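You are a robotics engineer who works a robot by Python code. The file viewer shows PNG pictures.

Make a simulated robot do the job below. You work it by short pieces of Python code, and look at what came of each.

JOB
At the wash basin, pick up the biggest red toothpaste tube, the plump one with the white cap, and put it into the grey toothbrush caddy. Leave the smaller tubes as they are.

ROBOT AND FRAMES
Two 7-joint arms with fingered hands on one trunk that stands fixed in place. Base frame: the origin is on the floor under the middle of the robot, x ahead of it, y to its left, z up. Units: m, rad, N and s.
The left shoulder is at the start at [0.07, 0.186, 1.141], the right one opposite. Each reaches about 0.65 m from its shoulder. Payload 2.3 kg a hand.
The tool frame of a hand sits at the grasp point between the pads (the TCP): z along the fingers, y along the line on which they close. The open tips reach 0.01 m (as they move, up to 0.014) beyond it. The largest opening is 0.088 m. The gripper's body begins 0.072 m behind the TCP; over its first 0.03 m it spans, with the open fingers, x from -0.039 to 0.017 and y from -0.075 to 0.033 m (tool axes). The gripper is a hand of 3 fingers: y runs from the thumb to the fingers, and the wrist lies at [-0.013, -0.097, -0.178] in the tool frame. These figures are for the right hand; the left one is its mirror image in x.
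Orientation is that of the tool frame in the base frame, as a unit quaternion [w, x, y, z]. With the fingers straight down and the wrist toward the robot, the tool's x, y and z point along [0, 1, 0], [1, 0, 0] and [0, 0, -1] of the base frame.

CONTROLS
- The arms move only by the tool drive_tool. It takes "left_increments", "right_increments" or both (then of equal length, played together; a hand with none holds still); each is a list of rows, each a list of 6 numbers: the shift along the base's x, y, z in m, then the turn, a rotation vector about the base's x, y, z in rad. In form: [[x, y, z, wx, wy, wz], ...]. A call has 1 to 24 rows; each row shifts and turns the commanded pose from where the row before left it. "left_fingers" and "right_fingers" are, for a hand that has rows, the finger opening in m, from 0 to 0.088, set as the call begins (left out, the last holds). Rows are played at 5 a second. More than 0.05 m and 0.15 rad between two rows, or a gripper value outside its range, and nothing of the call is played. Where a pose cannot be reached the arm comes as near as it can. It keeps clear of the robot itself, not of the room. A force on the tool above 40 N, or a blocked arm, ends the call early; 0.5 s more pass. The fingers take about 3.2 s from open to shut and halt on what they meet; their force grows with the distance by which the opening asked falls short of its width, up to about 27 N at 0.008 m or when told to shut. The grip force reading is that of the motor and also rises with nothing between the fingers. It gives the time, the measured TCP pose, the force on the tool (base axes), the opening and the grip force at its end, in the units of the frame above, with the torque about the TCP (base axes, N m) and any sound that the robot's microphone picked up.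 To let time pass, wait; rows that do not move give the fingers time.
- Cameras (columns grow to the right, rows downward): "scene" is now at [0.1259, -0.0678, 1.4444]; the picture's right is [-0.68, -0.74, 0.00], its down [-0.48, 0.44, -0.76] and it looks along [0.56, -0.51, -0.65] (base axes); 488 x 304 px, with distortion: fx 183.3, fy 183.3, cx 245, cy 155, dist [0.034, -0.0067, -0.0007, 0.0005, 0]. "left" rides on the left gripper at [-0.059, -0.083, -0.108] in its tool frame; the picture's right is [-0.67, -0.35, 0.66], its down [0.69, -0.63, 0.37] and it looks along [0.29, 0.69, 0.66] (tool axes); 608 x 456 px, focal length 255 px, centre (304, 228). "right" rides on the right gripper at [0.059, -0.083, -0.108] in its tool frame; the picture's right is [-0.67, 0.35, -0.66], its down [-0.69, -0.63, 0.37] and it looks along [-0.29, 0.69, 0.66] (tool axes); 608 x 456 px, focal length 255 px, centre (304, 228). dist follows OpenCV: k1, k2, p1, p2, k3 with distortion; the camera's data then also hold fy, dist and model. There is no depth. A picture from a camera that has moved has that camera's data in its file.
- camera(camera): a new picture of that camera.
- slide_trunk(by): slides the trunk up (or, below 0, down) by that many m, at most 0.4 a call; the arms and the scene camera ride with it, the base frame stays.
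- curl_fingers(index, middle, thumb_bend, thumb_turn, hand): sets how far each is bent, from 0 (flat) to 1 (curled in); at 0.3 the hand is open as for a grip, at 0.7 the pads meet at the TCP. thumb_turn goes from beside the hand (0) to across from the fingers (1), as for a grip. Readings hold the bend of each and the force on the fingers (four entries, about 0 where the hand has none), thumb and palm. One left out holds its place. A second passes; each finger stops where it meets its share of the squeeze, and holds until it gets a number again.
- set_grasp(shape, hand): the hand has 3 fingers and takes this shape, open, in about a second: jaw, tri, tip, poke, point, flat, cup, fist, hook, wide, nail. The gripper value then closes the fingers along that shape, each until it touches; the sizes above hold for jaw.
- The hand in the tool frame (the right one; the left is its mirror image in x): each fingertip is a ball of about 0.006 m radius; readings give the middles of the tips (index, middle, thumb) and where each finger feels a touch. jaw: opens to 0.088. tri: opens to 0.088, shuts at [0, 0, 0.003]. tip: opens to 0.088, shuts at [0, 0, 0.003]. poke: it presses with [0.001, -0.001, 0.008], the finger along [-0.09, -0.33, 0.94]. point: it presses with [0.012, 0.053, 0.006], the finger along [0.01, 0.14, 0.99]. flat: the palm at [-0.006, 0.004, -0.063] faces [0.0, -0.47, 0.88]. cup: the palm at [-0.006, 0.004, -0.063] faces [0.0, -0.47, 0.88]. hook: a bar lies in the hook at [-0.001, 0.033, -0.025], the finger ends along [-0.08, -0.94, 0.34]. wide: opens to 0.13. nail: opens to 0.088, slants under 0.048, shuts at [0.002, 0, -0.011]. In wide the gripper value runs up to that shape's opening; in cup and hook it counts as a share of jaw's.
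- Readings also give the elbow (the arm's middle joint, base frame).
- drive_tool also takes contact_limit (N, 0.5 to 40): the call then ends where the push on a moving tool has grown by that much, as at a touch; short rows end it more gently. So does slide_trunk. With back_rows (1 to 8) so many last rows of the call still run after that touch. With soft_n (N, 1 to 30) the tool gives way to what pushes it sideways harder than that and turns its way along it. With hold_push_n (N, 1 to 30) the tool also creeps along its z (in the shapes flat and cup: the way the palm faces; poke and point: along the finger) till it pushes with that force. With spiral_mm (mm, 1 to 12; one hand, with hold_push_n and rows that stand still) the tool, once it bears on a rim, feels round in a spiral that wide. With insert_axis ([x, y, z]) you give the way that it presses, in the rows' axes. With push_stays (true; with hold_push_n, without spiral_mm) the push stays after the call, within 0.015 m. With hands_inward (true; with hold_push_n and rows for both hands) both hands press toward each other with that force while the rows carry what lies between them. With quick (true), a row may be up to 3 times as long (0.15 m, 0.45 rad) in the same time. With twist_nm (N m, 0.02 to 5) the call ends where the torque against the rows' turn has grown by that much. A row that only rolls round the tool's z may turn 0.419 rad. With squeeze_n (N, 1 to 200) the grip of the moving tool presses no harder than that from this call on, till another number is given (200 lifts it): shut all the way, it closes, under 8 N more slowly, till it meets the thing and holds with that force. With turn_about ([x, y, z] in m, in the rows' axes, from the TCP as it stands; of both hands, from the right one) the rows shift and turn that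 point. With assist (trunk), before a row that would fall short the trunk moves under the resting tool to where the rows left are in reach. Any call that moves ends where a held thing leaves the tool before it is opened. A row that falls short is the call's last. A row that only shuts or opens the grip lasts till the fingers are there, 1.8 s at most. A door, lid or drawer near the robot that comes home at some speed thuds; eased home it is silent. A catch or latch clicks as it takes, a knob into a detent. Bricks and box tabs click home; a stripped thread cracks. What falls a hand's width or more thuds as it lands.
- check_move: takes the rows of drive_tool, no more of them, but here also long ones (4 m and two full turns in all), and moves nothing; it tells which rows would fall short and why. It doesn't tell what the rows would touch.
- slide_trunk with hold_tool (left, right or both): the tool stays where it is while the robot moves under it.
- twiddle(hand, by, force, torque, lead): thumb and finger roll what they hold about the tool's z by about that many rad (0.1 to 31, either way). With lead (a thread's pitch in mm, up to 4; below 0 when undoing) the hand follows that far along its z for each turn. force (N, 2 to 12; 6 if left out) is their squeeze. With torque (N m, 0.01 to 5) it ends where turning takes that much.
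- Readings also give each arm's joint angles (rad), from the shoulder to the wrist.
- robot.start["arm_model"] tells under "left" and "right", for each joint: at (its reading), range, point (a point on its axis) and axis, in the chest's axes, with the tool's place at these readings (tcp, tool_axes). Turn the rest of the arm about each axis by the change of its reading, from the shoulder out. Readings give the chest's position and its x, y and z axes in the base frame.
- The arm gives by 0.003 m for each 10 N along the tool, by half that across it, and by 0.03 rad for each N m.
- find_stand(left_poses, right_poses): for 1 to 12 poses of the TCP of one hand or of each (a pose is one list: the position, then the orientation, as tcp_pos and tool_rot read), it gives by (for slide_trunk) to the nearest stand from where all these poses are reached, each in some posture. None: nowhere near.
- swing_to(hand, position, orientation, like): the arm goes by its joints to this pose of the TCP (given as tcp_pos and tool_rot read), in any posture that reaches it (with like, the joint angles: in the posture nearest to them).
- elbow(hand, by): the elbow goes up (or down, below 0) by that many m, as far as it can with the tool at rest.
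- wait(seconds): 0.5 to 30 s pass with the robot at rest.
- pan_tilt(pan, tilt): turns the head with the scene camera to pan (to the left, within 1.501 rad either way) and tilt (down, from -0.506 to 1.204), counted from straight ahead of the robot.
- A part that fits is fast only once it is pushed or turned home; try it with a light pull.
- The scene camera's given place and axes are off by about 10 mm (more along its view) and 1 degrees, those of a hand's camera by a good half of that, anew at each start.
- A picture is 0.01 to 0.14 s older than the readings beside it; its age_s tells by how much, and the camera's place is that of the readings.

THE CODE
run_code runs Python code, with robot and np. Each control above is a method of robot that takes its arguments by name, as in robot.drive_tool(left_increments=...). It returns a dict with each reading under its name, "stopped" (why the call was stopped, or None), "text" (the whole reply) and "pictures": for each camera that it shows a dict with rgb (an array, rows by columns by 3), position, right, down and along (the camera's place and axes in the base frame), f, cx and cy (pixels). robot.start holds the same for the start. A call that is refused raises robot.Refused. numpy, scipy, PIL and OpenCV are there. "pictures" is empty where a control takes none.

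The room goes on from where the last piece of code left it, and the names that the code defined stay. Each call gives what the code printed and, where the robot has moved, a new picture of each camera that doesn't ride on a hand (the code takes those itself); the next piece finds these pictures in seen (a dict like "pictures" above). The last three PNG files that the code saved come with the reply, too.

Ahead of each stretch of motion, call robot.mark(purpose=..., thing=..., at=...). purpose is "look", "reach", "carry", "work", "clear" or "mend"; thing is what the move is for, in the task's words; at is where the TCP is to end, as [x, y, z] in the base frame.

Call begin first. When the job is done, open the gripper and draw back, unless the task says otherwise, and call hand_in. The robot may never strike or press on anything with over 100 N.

Request:
begin()

```text
The code runs in /workdir/runs/start0.
t: 0.0
left_tcp_pos: [0.366, -0.0195, 1.2955]
left_tool_rot: [0.0, 0.707, 0.707, 0.0]
left_wrist_force: [-1.0, -0.4, -0.1]
left_moment: [-0.02, 0.02, 0.02]
left_gripper_width: 0.0876
left_grasp_force: 0.0
left_shape: jaw
left_bend: [0.3, 0.3, 0.3, 0.97]
left_finger forces: [0.0, 0.0, 0.0, 0.0, 0.1, 0.1]
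left_fingertips: [[-0.0051, 0.0491, 0.002], [0.0088, 0.0498, 0.0033], [-0.0002, -0.0506, 0.0004]]
left_joint angles: [2.644, -0.14, 1.48, 0.67, 1.955, 1.806, -2.304]
left_elbow: [0.1801, 0.1353, 1.3376]
right_tcp_pos: [0.3132, -0.3317, 1.2783]
right_tool_rot: [-0.001, 0.707, 0.708, 0.0]
right_wrist_force: [0.8, 0.3, -0.6]
right_moment: [0.01, 0.0, 0.03]
right_gripper_width: 0.0878
right_grasp_force: 0.0
right_shape: jaw
right_bend: [0.3, 0.3, 0.3, 0.97]
right_finger forces: [0.1, 0.0, 0.0, 0.1, 0.0, 0.0]
right_fingertips: [[0.0056, 0.0494, 0.0022], [-0.0094, 0.0506, 0.0023], [-0.0008, -0.0503, 0.0003]]
right_joint angles: [2.758, -0.197, -1.511, 1.297, -2.07, 1.756, 2.009]
right_elbow: [0.1562, -0.1649, 1.3504]
trunk travel left (down, up): [-0.699, 0.141]
chest position: [0.0049, -0.0021, 1.1421]
chest axes: [[1.0, 0.0, -0.0034], [0.0, 1.0, 0.0019], [0.0034, -0.0019, 1.0]]
head pan, tilt: [-0.744, 0.703]
at 0 s; pictures: scene
```

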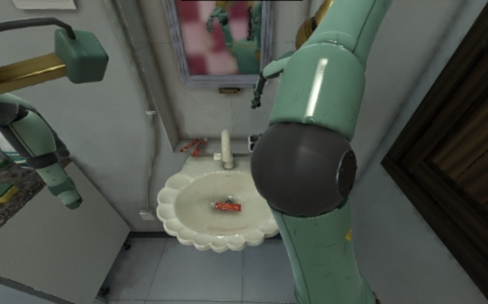

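```python
from PIL import Image
import numpy as np
def save(p,name,s=1):
    im=Image.fromarray(p['rgb'])
    if s!=1: im=im.resize((int(im.width*s),int(im.height*s)),Image.LANCZOS)
    im.save(name)
print(robot.start.keys())
P={}
for c in ['scene','left','right']:
    r=robot.camera(camera=c)
    p=r['pictures'][c]; P[c]=p
    print(c,{k:v for k,v in p.items() if k!='rgb'})
    save(p,c+'.png',3 if c=='scene' else 2)
print(robot.start['arm_model'])
```

```text
dict_keys(['stopped', 'text', 't', 'left_tcp_pos', 'left_tool_rot', 'left_wrist_force', 'left_moment', 'left_gripper_width', 'left_grasp_force', 'left_shape', 'left_bend', 'left_finger forces', 'left_fingertips', 'left_joint angles', 'left_elbow', 'right_tcp_pos', 'right_tool_rot', 'right_wrist_force', 'right_moment', 'right_gripper_width', 'right_grasp_force', 'right_shape', 'right_bend', 'right_finger forces', 'right_fingertips', 'right_joint angles', 'right_elbow', 'trunk travel left (down, up)', 'chest position', 'chest axes', 'head pan, tilt', 'pictures', 'arm_model'])
scene {'position': array([ 0.1259, -0.0678,  1.4444]), 'right': array([-0.6762, -0.7367,  0.0009]), 'down': array([-0.4794,  0.4391, -0.7599]), 'along': array([ 0.5594, -0.5143, -0.6501]), 'f': 183.3, 'cx': 245.0, 'cy': 155.0, 'fy': 183.3, 'dist': array([ 0.034 , -0.0067, -0.0007,  0.0005,  0.    ]), 'model': 'radial', 'age_s': 0.037}
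left {'position': array([ 0.2831, -0.0797,  1.403 ]), 'right': array([-0.3486, -0.6697, -0.6556]), 'down': array([-0.631 ,  0.6851, -0.3642]), 'along': array([ 0.693 ,  0.2867, -0.6615]), 'f': 254.8, 'cx': 304.0, 'cy': 228.0, 'age_s': 0.05}
right {'position': array([ 0.2296, -0.2719,  1.3849]), 'right': array([ 0.3477, -0.6714,  0.6543]), 'down': array([-0.6314, -0.6836, -0.366 ]), 'along': array([ 0.6931, -0.2859, -0.6617]), 'f': 254.8, 'cx': 304.0, 'cy': 228.0, 'age_s': 0.053}
{'left': {'at': [2.64487, -0.13928, 1.47917, 0.67003, 1.95512, 1.80589, -2.30453], 'range': [[-1.15192, 2.96706], [-0.40143, 2.56563], [-2.56563, 2.56563], [0.03491, 2.51327], [-2.86234, 2.86234], [-2.00713, 2.00713], [-3.00197, 3.00197]], 'point': [[0.0661, 0.1343, -0.0003], [0.0661, 0.1881, -0.0004], [0.0983, 0.1787, 0.0595], [0.1737, 0.134, 0.1955], [0.2056, 0.1011, 0.2503], [0.2598, -0.0023, 0.3339], [0.2931, -0.0024, 0.2902]], 'axis': [[0.0, -1.0, 0.0019], [-0.8808, 0.0009, 0.4735], [-0.4689, 0.1371, -0.8725], [0.8831, 0.0897, -0.4605], [-0.3769, 0.7201, -0.5826], [0.5901, 0.6715, 0.4483], [-0.6065, 0.0022, 0.7951]], 'slides': [False, False, False, False, False, False, False], 'tcp': [0.3577, -0.0155, 0.1567], 'tool_axes': [[-0.0007, 1.0, -0.0033], [1.0, 0.0007, 0.0059], [0.0059, -0.0033, -1.0]]}, 'right': {'at': [2.75745, -0.19687, -1.51233, 1.2973, -2.07066, 1.7551, 2.00905], 'range': [[-1.15192, 2.96706], [-0.40143, 2.56563], [-2.56563, 2.56563], [0.03491, 2.51327], [-2.86234, 2.86234], [-2.00713, 2.00713], [-3.00197, 3.00197]], 'point': [[0.0661, -0.1301, 0.0002], [0.0661, -0.1838, 0.0003], [0.0911, -0.1703, 0.0628], [0.1524, -0.1612, 0.2122], [0.1746, -0.2108, 0.2585], [0.2063, -0.3385, 0.3161], [0.2396, -0.3386, 0.2724]], 'axis': [[0.0, -1.0, 0.0019], [0.9284, -0.0007, -0.3716], [0.3644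, 0.1973, 0.9101], [0.9225, 0.0566, -0.3817], [0.2205, -0.8891, 0.4012], [0.72, 0.4258, 0.5479], [0.6064, -0.0022, -0.7952]], 'slides': [False, False, False, False, False, False, False], 'tcp': [0.3042, -0.3263, 0.1388], 'tool_axes': [[0.0001, 1.0, -0.0027], [1.0, -0.0001, 0.0057], [0.0057, -0.0027, -1.0]]}}
at 0 s; pictures: scene.png, left.png, right.png
```

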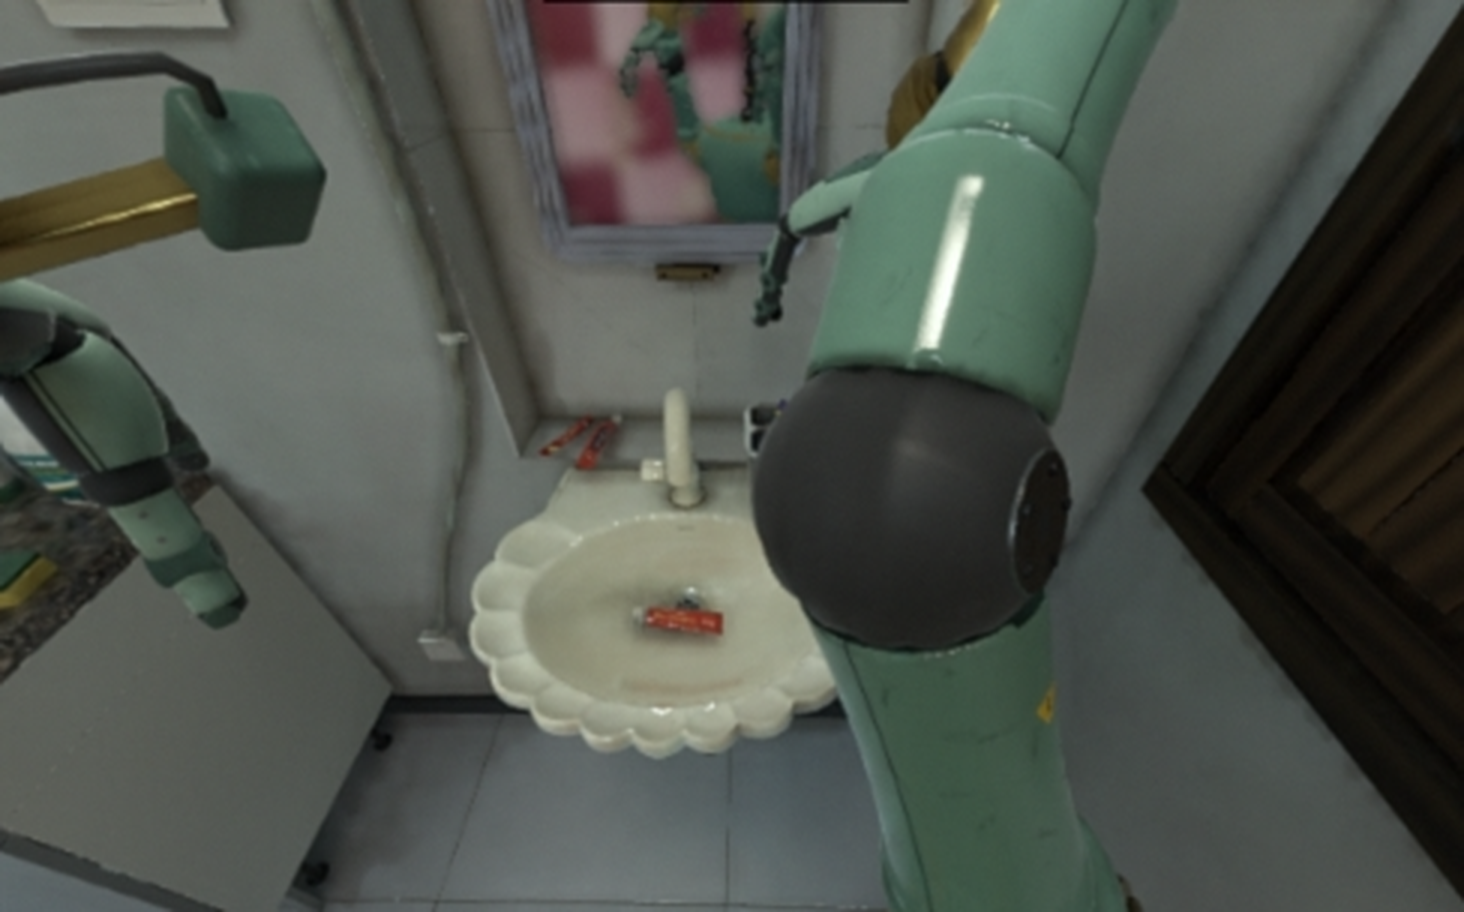

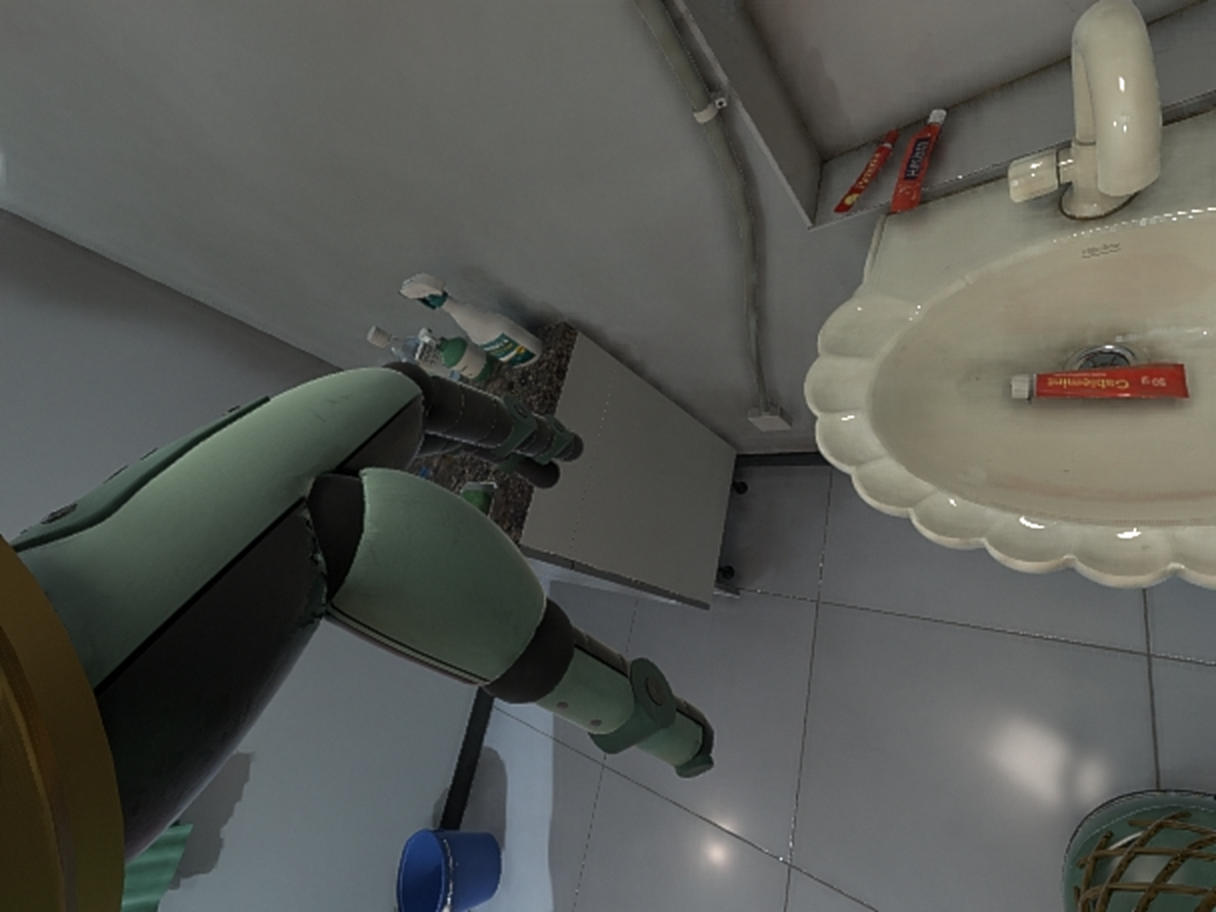

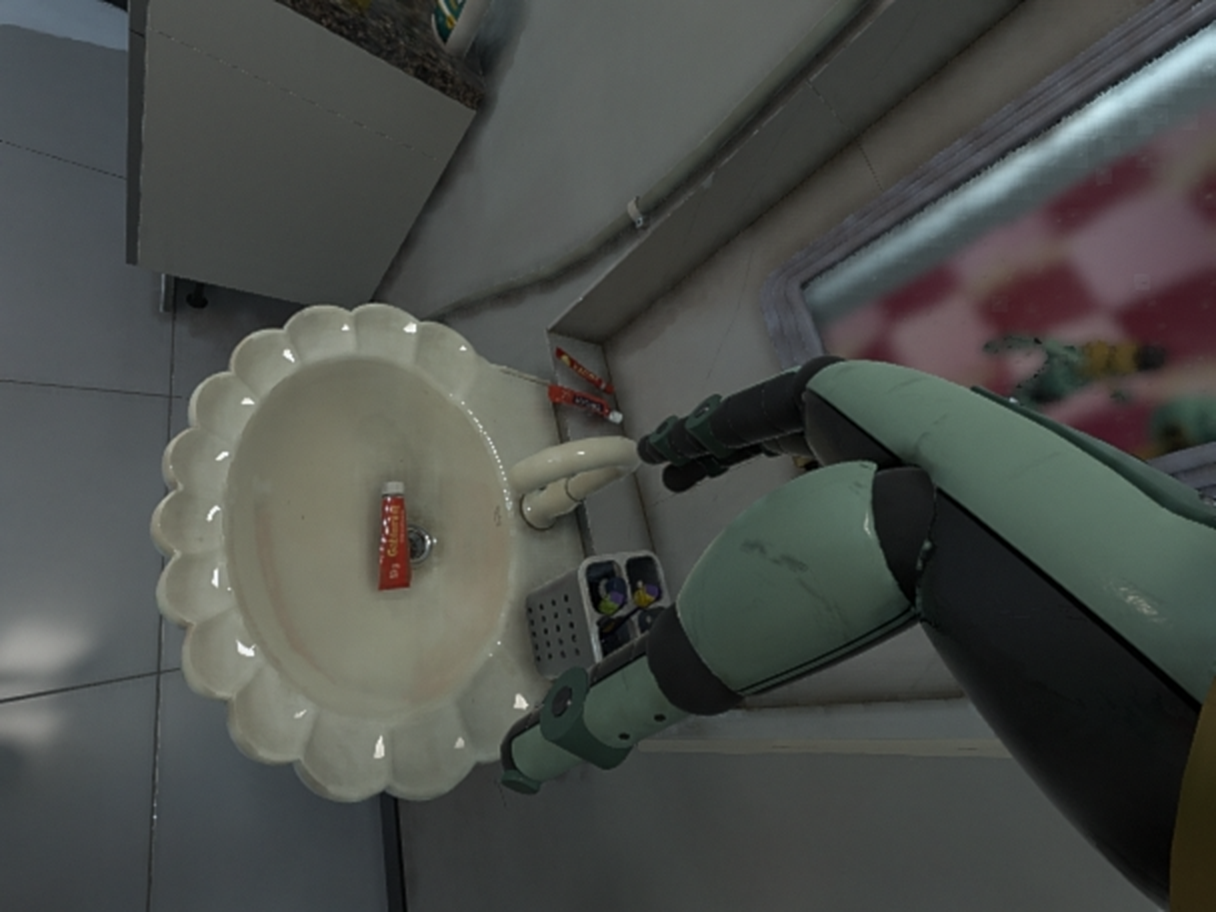

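```python
import cv2
from PIL import ImageDraw
def crop(p,box,name,s=6,gamma=1.0,grid=10,pts=None):
    a=p['rgb'].astype(float)/255
    a=(a**gamma*255).astype(np.uint8)
    im=Image.fromarray(a).crop(box)
    im=im.resize((im.width*s,im.height*s),Image.BICUBIC)
    d=ImageDraw.Draw(im)
    if grid:
        for x in range((box[0]//grid+1)*grid,box[2],grid):
            X=(x-box[0]+.5)*s; d.line([X,0,X,8],fill='yellow'); d.text((X+2,8),str(x),fill='yellow')
        for y in range((box[1]//grid+1)*grid,box[3],grid):
            Y=(y-box[1]+.5)*s; d.line([0,Y,8,Y],fill='yellow'); d.text((10,Y-4),str(y),fill='yellow')
    if pts is not None:
        for q in pts:
            X=(q[0]-box[0]+.5)*s;Y=(q[1]-box[1]+.5)*s
            d.ellipse([X-3,Y-3,X+3,Y+3],outline='cyan')
    im.save(name)
crop(P['right'],(170,160,370,360),'a.png',6,0.7)
crop(P['left'],(408,20,608,220),'b.png',6,0.7)
crop(P['scene'],(160,115,290,235),'c.png',9,0.8)
```

```text
at 0 s; pictures: a.png, b.png, c.png
```

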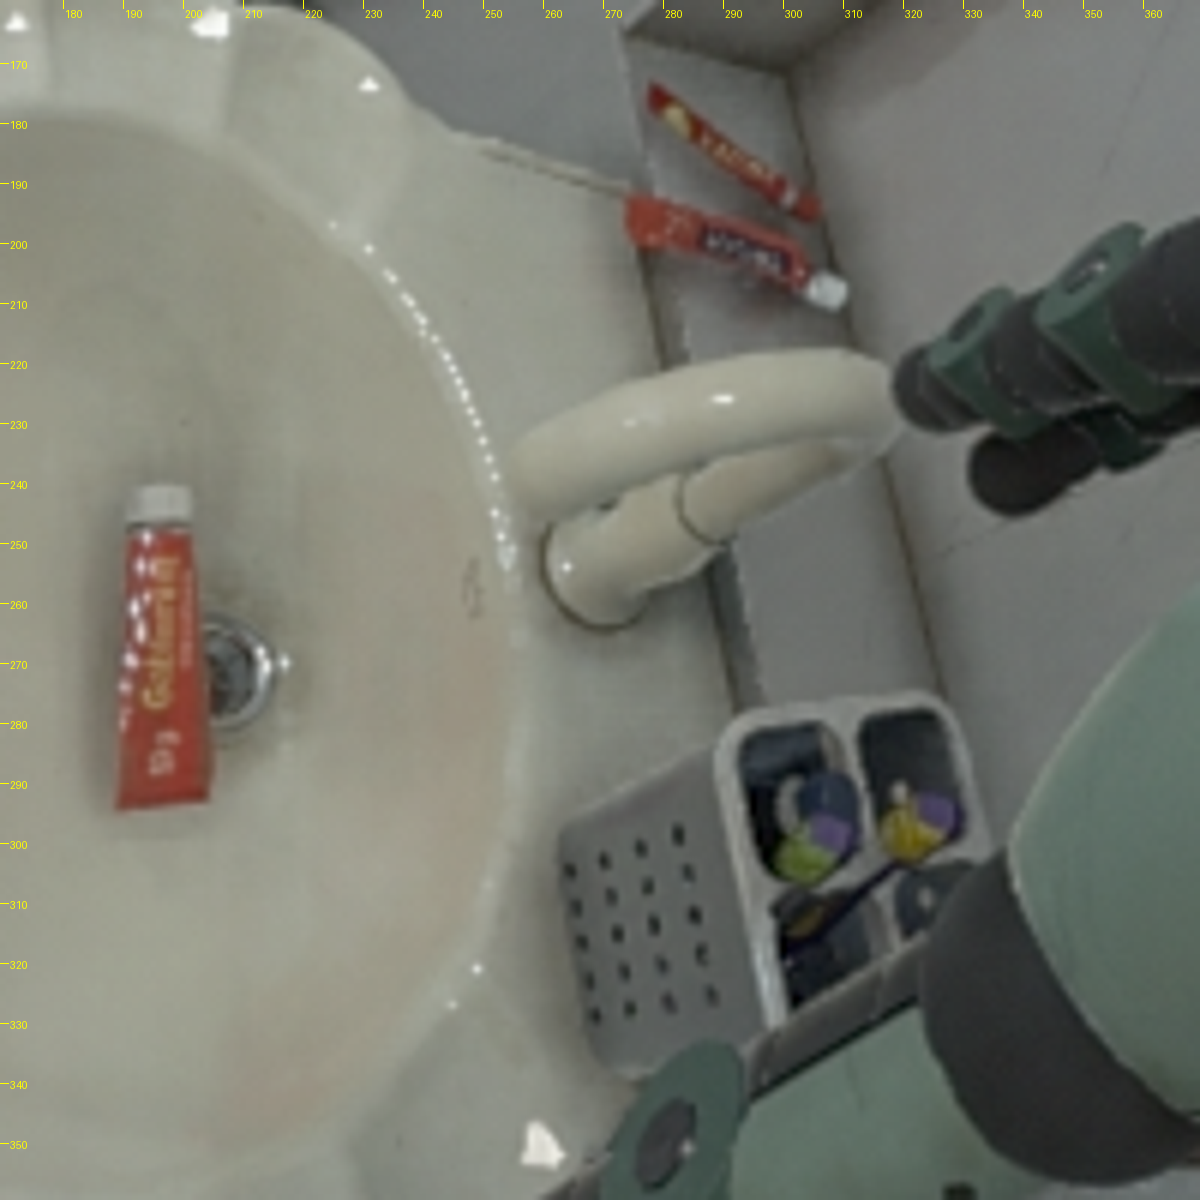

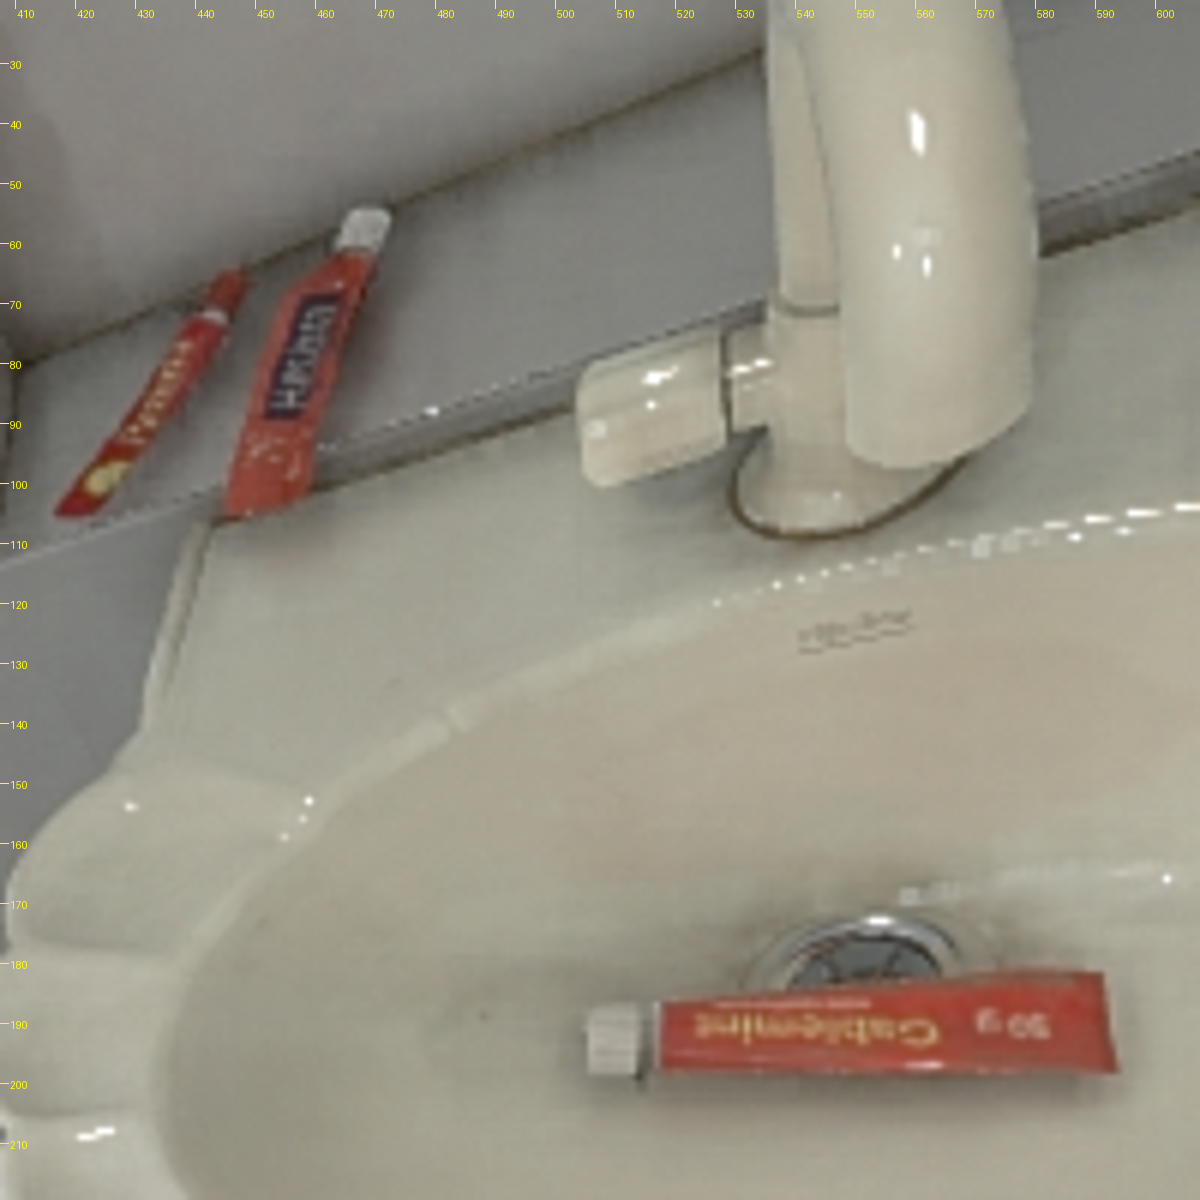

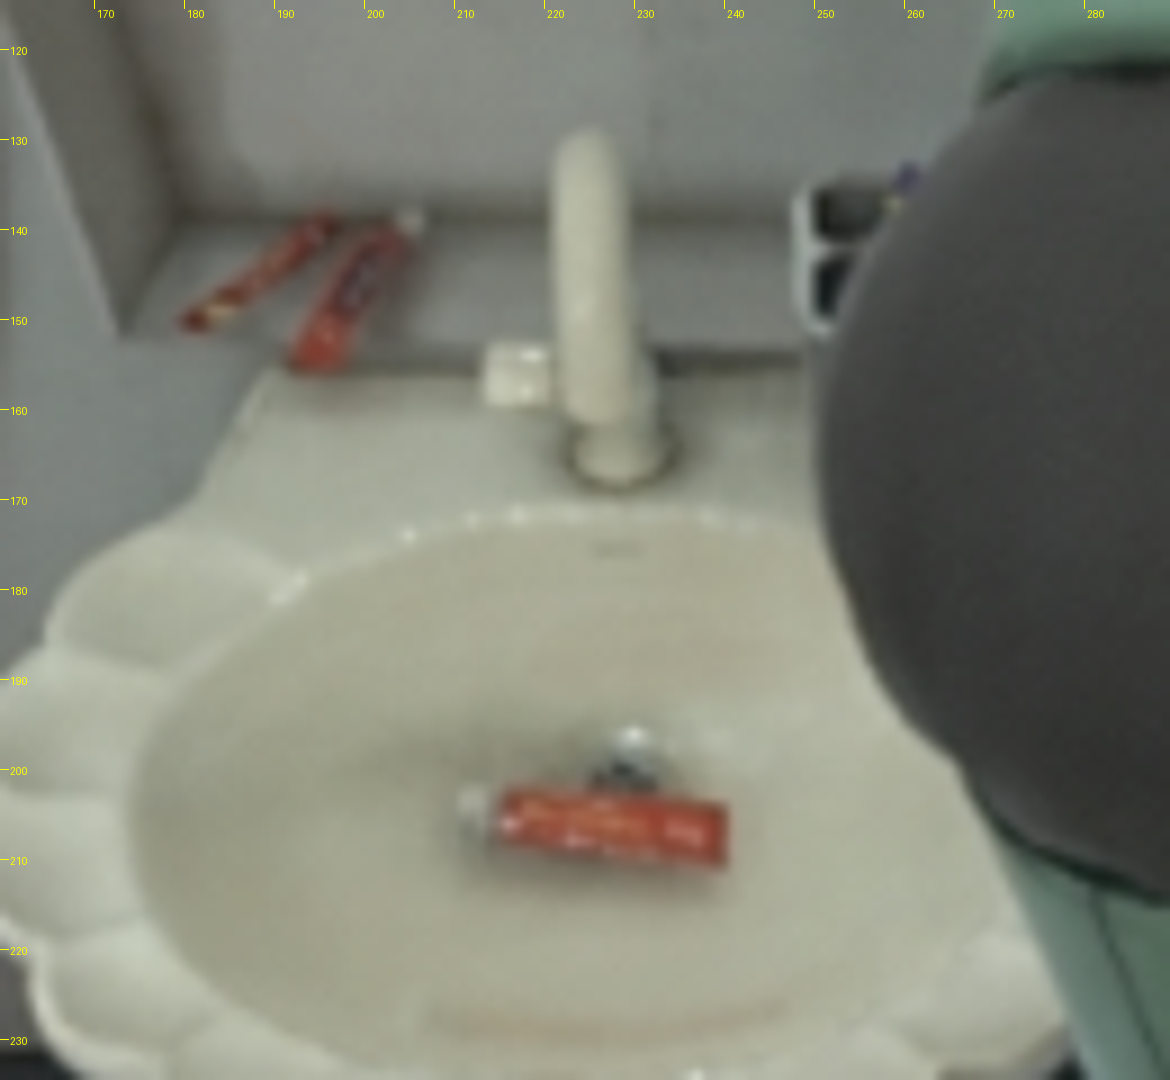

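```python
np.set_printoptions(precision=4,suppress=True,linewidth=150)
from scipy.spatial.transform import Rotation as Rot
def ray(p,uv):
    K=np.array([[p['f'],0,p['cx']],[0,p.get('fy',p['f']),p['cy']],[0,0,1]])
    if 'dist' in p:
        x,y=cv2.undistortPoints(np.array([[uv]],float),K,np.array(p['dist']))[0,0]
    else:
        x=(uv[0]-p['cx'])/p['f'];y=(uv[1]-p['cy'])/p['f']
    d=x*np.array(p['right'])+y*np.array(p['down'])+np.array(p['along'])
    return np.array(p['position']),d/np.linalg.norm(d)
def proj(p,X):
    X=np.atleast_2d(X)-p['position']
    c=np.stack([X@p['right'],X@p['down'],X@p['along']],1)
    K=np.array([[p['f'],0,p['cx']],[0,p.get('fy',p['f']),p['cy']],[0,0,1]])
    return cv2.projectPoints(c,np.zeros(3),np.zeros(3),K,np.array(p.get('dist',np.zeros(5))))[0][:,0]
def tri(obs):
    A=np.zeros((3,3));b=np.zeros(3)
    for p,uv in obs:
        o,d=ray(p,uv);M=np.eye(3)-np.outer(d,d);A+=M;b+=M@o
    X=np.linalg.solve(A,b)
    return X,[np.round(proj(p,X)[0]-uv,1) for p,uv in obs]
def onz(p,uv,z):
    o,d=ray(p,uv);return o+d*(z-o[2])/d[2]
F={
'cap_end':((196,240.5),(505.3,193),(210.3,204.2)),
'tailA':((204.3,292.7),(591.3,181.5),(240.3,203.8)),
'tailB':((188.7,294.3),(594,198),(240.3,211)),
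'mid_cap':((307,208),(468,57.5),(205,139)),
'mid_tail':((274.3,196.5),(451.5,104.5),(194.5,155.5)),
'small_cap':((305.5,194.5),(446,65),(196.5,138.7)),
'small_tail':((278,175.5),(419.5,105),(180.5,150.7)),
'logo':((248,257.5),(550,124.5),(228,175.5)),
'niche_front':((273.5,165),(404.5,114),(173,151.7)),
'niche_back':((301,172),(411,81),(179.5,138.5)),
'tap_base':((269,255),(547,97),(228.5,164.5)),
'tap_joint':((287,243.5),(545,66),None),
'spout':((260,239),(564,88),(225.5,158)),
'drain':((206,271.5),(550,183.5),(229,200.5)),
}
X={}
for k,(r,l,s) in F.items():
    obs=[(P['right'],r),(P['left'],l)]+([(P['scene'],s)] if s else [])
    X[k],e=tri(obs);print(k,X[k],e, tri(obs[:2])[0])
print(np.linalg.norm(X['cap_end']-(X['tailA']+X['tailB'])/2),np.linalg.norm(X['tailA']-X['tailB']),np.linalg.norm(X['mid_cap']-X['mid_tail']))
print(tri([(P['right'],(290,279)),(P['scene'],(248.5,151))]),tri([(P['right'],(326,274.5)),(P['scene'],(248,134.5))]))
```

```text
cap_end [ 0.6009 -0.2921  0.7027] [array([-0.3, -2.2]), array([-0.5, -2.3]), array([1.3, 1.3])] [ 0.6098 -0.2973  0.675 ]
tailA [ 0.5066 -0.3992  0.6984] [array([-0.1, -3.7]), array([ 0.5, -3.2]), array([1.8, 1.7])] [ 0.5178 -0.4149  0.6497]
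tailB [ 0.4758 -0.3697  0.7059] [array([ 0.1, -3.4]), array([ 1. , -3.1]), array([1.4, 1.7])] [ 0.4843 -0.3816  0.6623]
mid_cap [ 0.8754 -0.4735  0.8498] [array([-0.1, -2. ]), array([-2.7,  0.8]), array([2.3, 0.5])] [ 0.8728 -0.4788  0.8467]
mid_tail [ 0.823  -0.3679  0.8246] [array([-0.5, -1.2]), array([-2.4, -0.3]), array([1.9, 0.5])] [ 0.8197 -0.3711  0.8233]
small_cap [ 0.9269 -0.447   0.8406] [array([-0.4, -1.1]), array([-2.5,  1.1]), array([1.9, 0. ])] [ 0.9176 -0.4487  0.8453]
small_tail [ 0.9127 -0.3353  0.821 ] [array([-0.2, -1. ]), array([-2. ,  0.2]), array([1.7, 0.4])] [ 0.9057 -0.3375  0.8235]
logo [ 0.6087 -0.4158  0.8037] [array([-0.2, -2.9]), array([-1.5, -1.9]), array([2. , 1.2])] [ 0.6167 -0.4268  0.7801]
niche_front [ 0.9446 -0.302   0.8112] [array([-0.2, -0.7]), array([-1.2, -0.8]), array([1. , 0.7])] [ 0.9439 -0.3038  0.8081]
niche_back [ 1.0286 -0.3912  0.8152] [array([-0.9, -0.6]), array([-2.7,  0.3]), array([2., 0.])] [ 1.0134 -0.3924  0.8238]
tap_base [ 0.6549 -0.4585  0.815 ] [array([-0.1, -3.2]), array([-1.7, -1.6]), array([2.2, 1.3])] [ 0.6648 -0.4721  0.7903]
tap_joint [ 0.6595 -0.4644  0.8879] [array([-0.4,  0.2]), array([-0.3, -0.6])] [ 0.6595 -0.4644  0.8879]
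spout [ 0.5416 -0.3666  0.9867] [array([-0.5, -4.2]), array([-3.3, -2.4]), array([3. , 1.6])] [ 0.5457 -0.3759  0.9709]
drain [ 0.5565 -0.3668  0.6962] [array([-0.1, -3.8]), array([ 2.4, -5.1]), array([1.1, 2.6])] [ 0.58   -0.3839  0.6241]
0.14346653421882538 0.04331984714108151 0.12056293911247223
(array([ 0.5476, -0.4866,  0.9521]), [array([ 1.2, -4.2]), array([1.9, 1.2])]) (array([ 0.6481, -0.5817,  0.939 ]), [array([ 1.4, -4.6]), array([2.2, 1.4])])
at 0 s; pictures: none, as the robot has not moved
```

```python
def shot(c,n=6):
    ps=[robot.camera(camera=c)['pictures'][c] for i in range(n)]
    p=dict(ps[-1]);p['rgb']=np.mean([q['rgb'].astype(float) for q in ps],0).round().astype(np.uint8)
    print(c,'noise',np.std(ps[0]['rgb'].astype(float)-ps[-1]['rgb']))
    return p
R0=shot('right');S0=shot('scene');L0=shot('left')
crop(R0,(250,260,350,350),'a.png',12,0.55,5)
crop(R0,(60,130,400,420),'b.png',4,0.7,20)
```

```text
right noise 2.1620316233919086
scene noise 1.0907005954857292
left noise 1.3337461423780406
at 0 s; pictures: a.png, b.png
```

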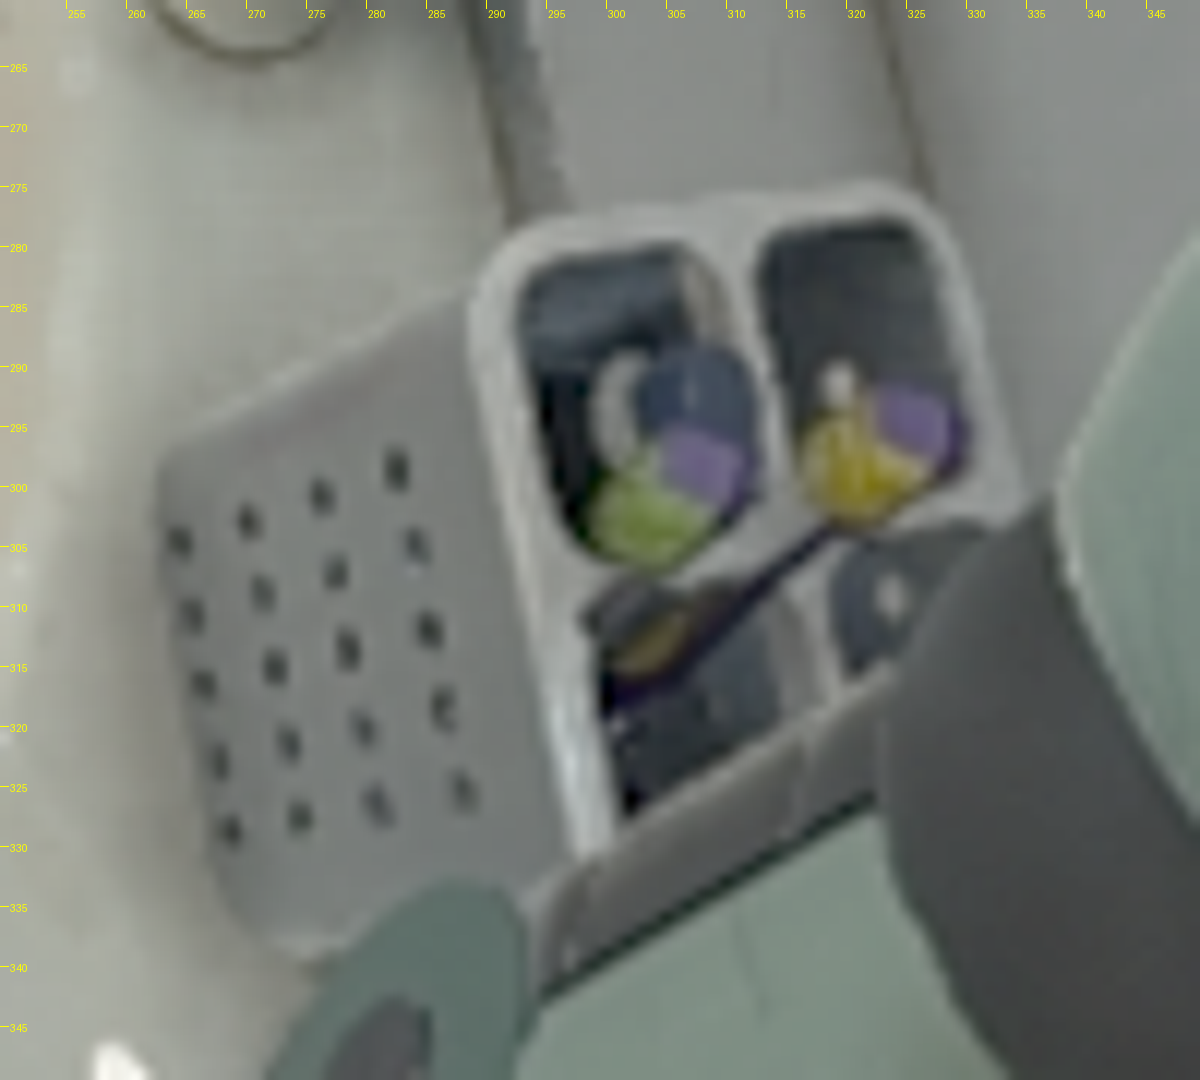

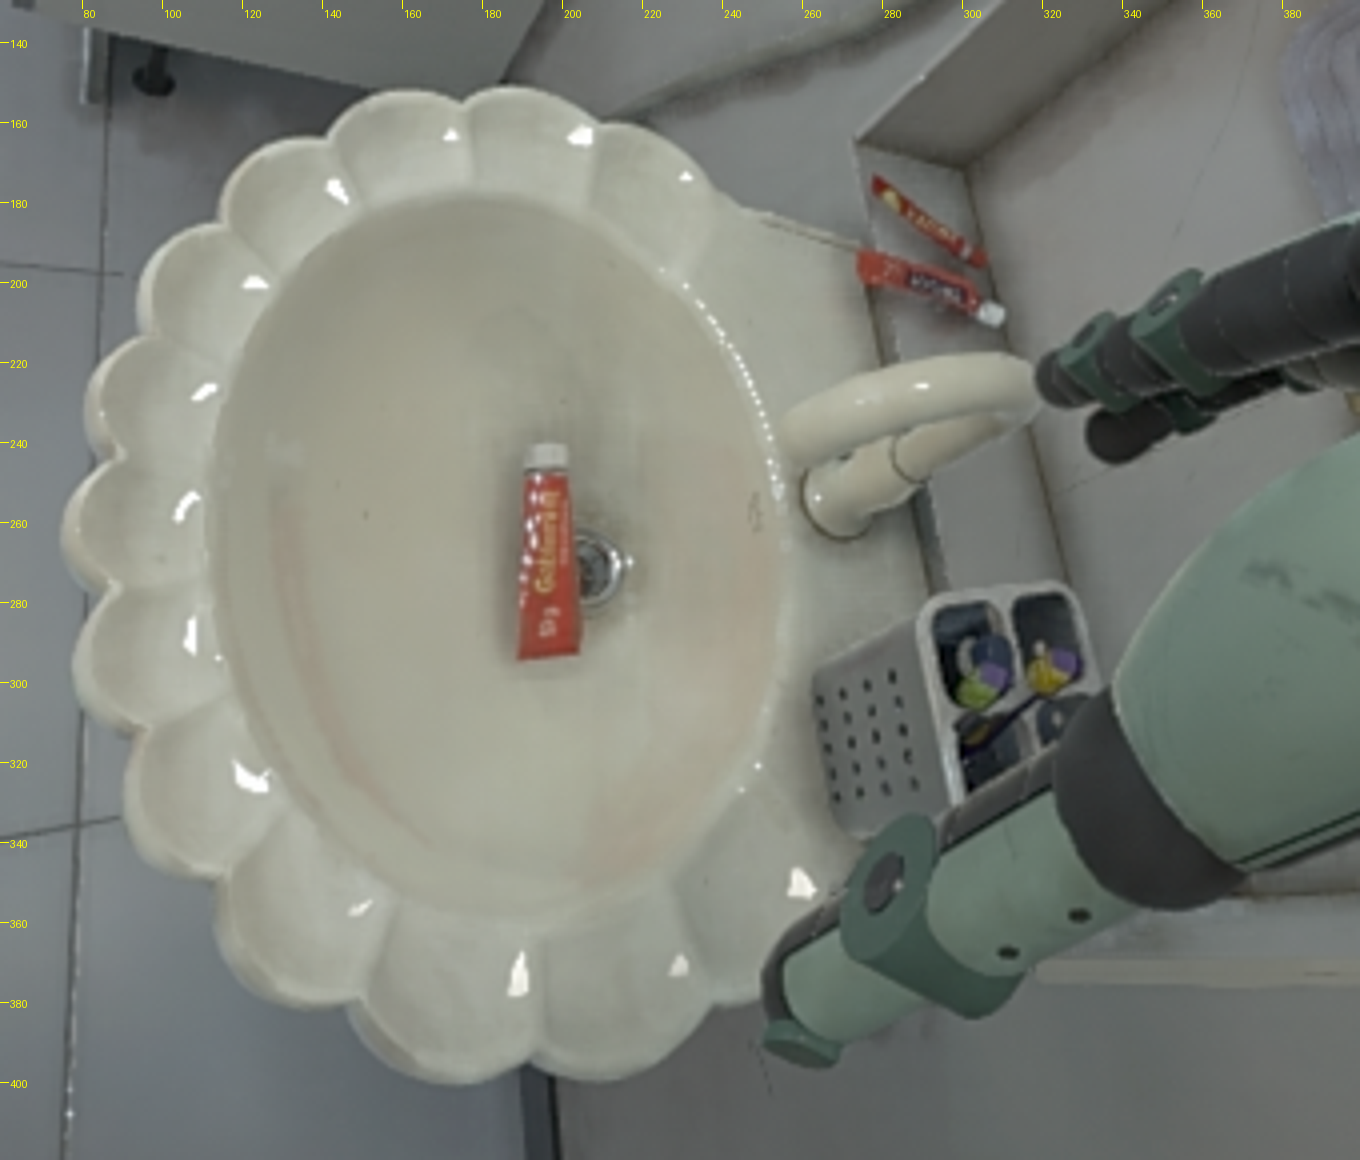

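```python
crop(L0,(380,140,608,400),'a.png',5,0.7,10)
crop(S0,(140,160,300,304),'b.png',8,0.7,10)
crop(R0,(0,100,220,456),'c.png',4,0.7,10)
def q2R(q): return Rot.from_quat([q[1],q[2],q[3],q[0]])
def R2q(R):
    q=R.as_quat();return [q[3],q[0],q[1],q[2]]
a=np.array([.766,.643,0]);b=np.array([.643,-.766,0]);up=np.array([0,0,1.])
Rg0=Rot.from_matrix(np.stack([a,b,-up],1))
g=X['cap_end']-a*0.045
for lean in [0,10,20]:
  for tilt in [-15,0,15]:
    R=Rg0*Rot.from_euler('y',tilt,degrees=True)
    R=Rot.from_rotvec(-a*np.radians(lean))*R
    r=robot.find_stand(right_poses=[list(g)+R2q(R)])
    print(lean,tilt,R.apply([0,0,1]),g+R.apply([-.013,-.097,-.178]),r['text'])
```

```text
0 -15 [-0.1982 -0.1664 -0.9659] [ 0.5298 -0.2252  0.878 ] by: None
0 0 [ 0.  0. -1.] [ 0.4942 -0.2551  0.8807] by: None
0 15 [ 0.1982  0.1664 -0.9659] [ 0.4592 -0.2844  0.8713] by: -0.3
10 -15 [-0.0904 -0.2949 -0.9512] [ 0.5112 -0.203   0.8585] by: None
10 0 [ 0.1117 -0.133  -0.9848] [ 0.4752 -0.2325  0.8612] by: -0.3
10 15 [ 0.3061  0.0379 -0.9512] [ 0.4413 -0.2631  0.8519] by: -0.3
20 -15 [ 0.0142 -0.4195 -0.9077] [ 0.495  -0.1837  0.8343] by: None
20 0 [ 0.2199 -0.262  -0.9397] [ 0.4588 -0.2129  0.8368] by: -0.3
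20 15 [ 0.4107 -0.0867 -0.9077] [ 0.4259 -0.2447  0.828 ] by: -0.3
at 0 s; pictures: scene, a.png, b.png, c.png
```

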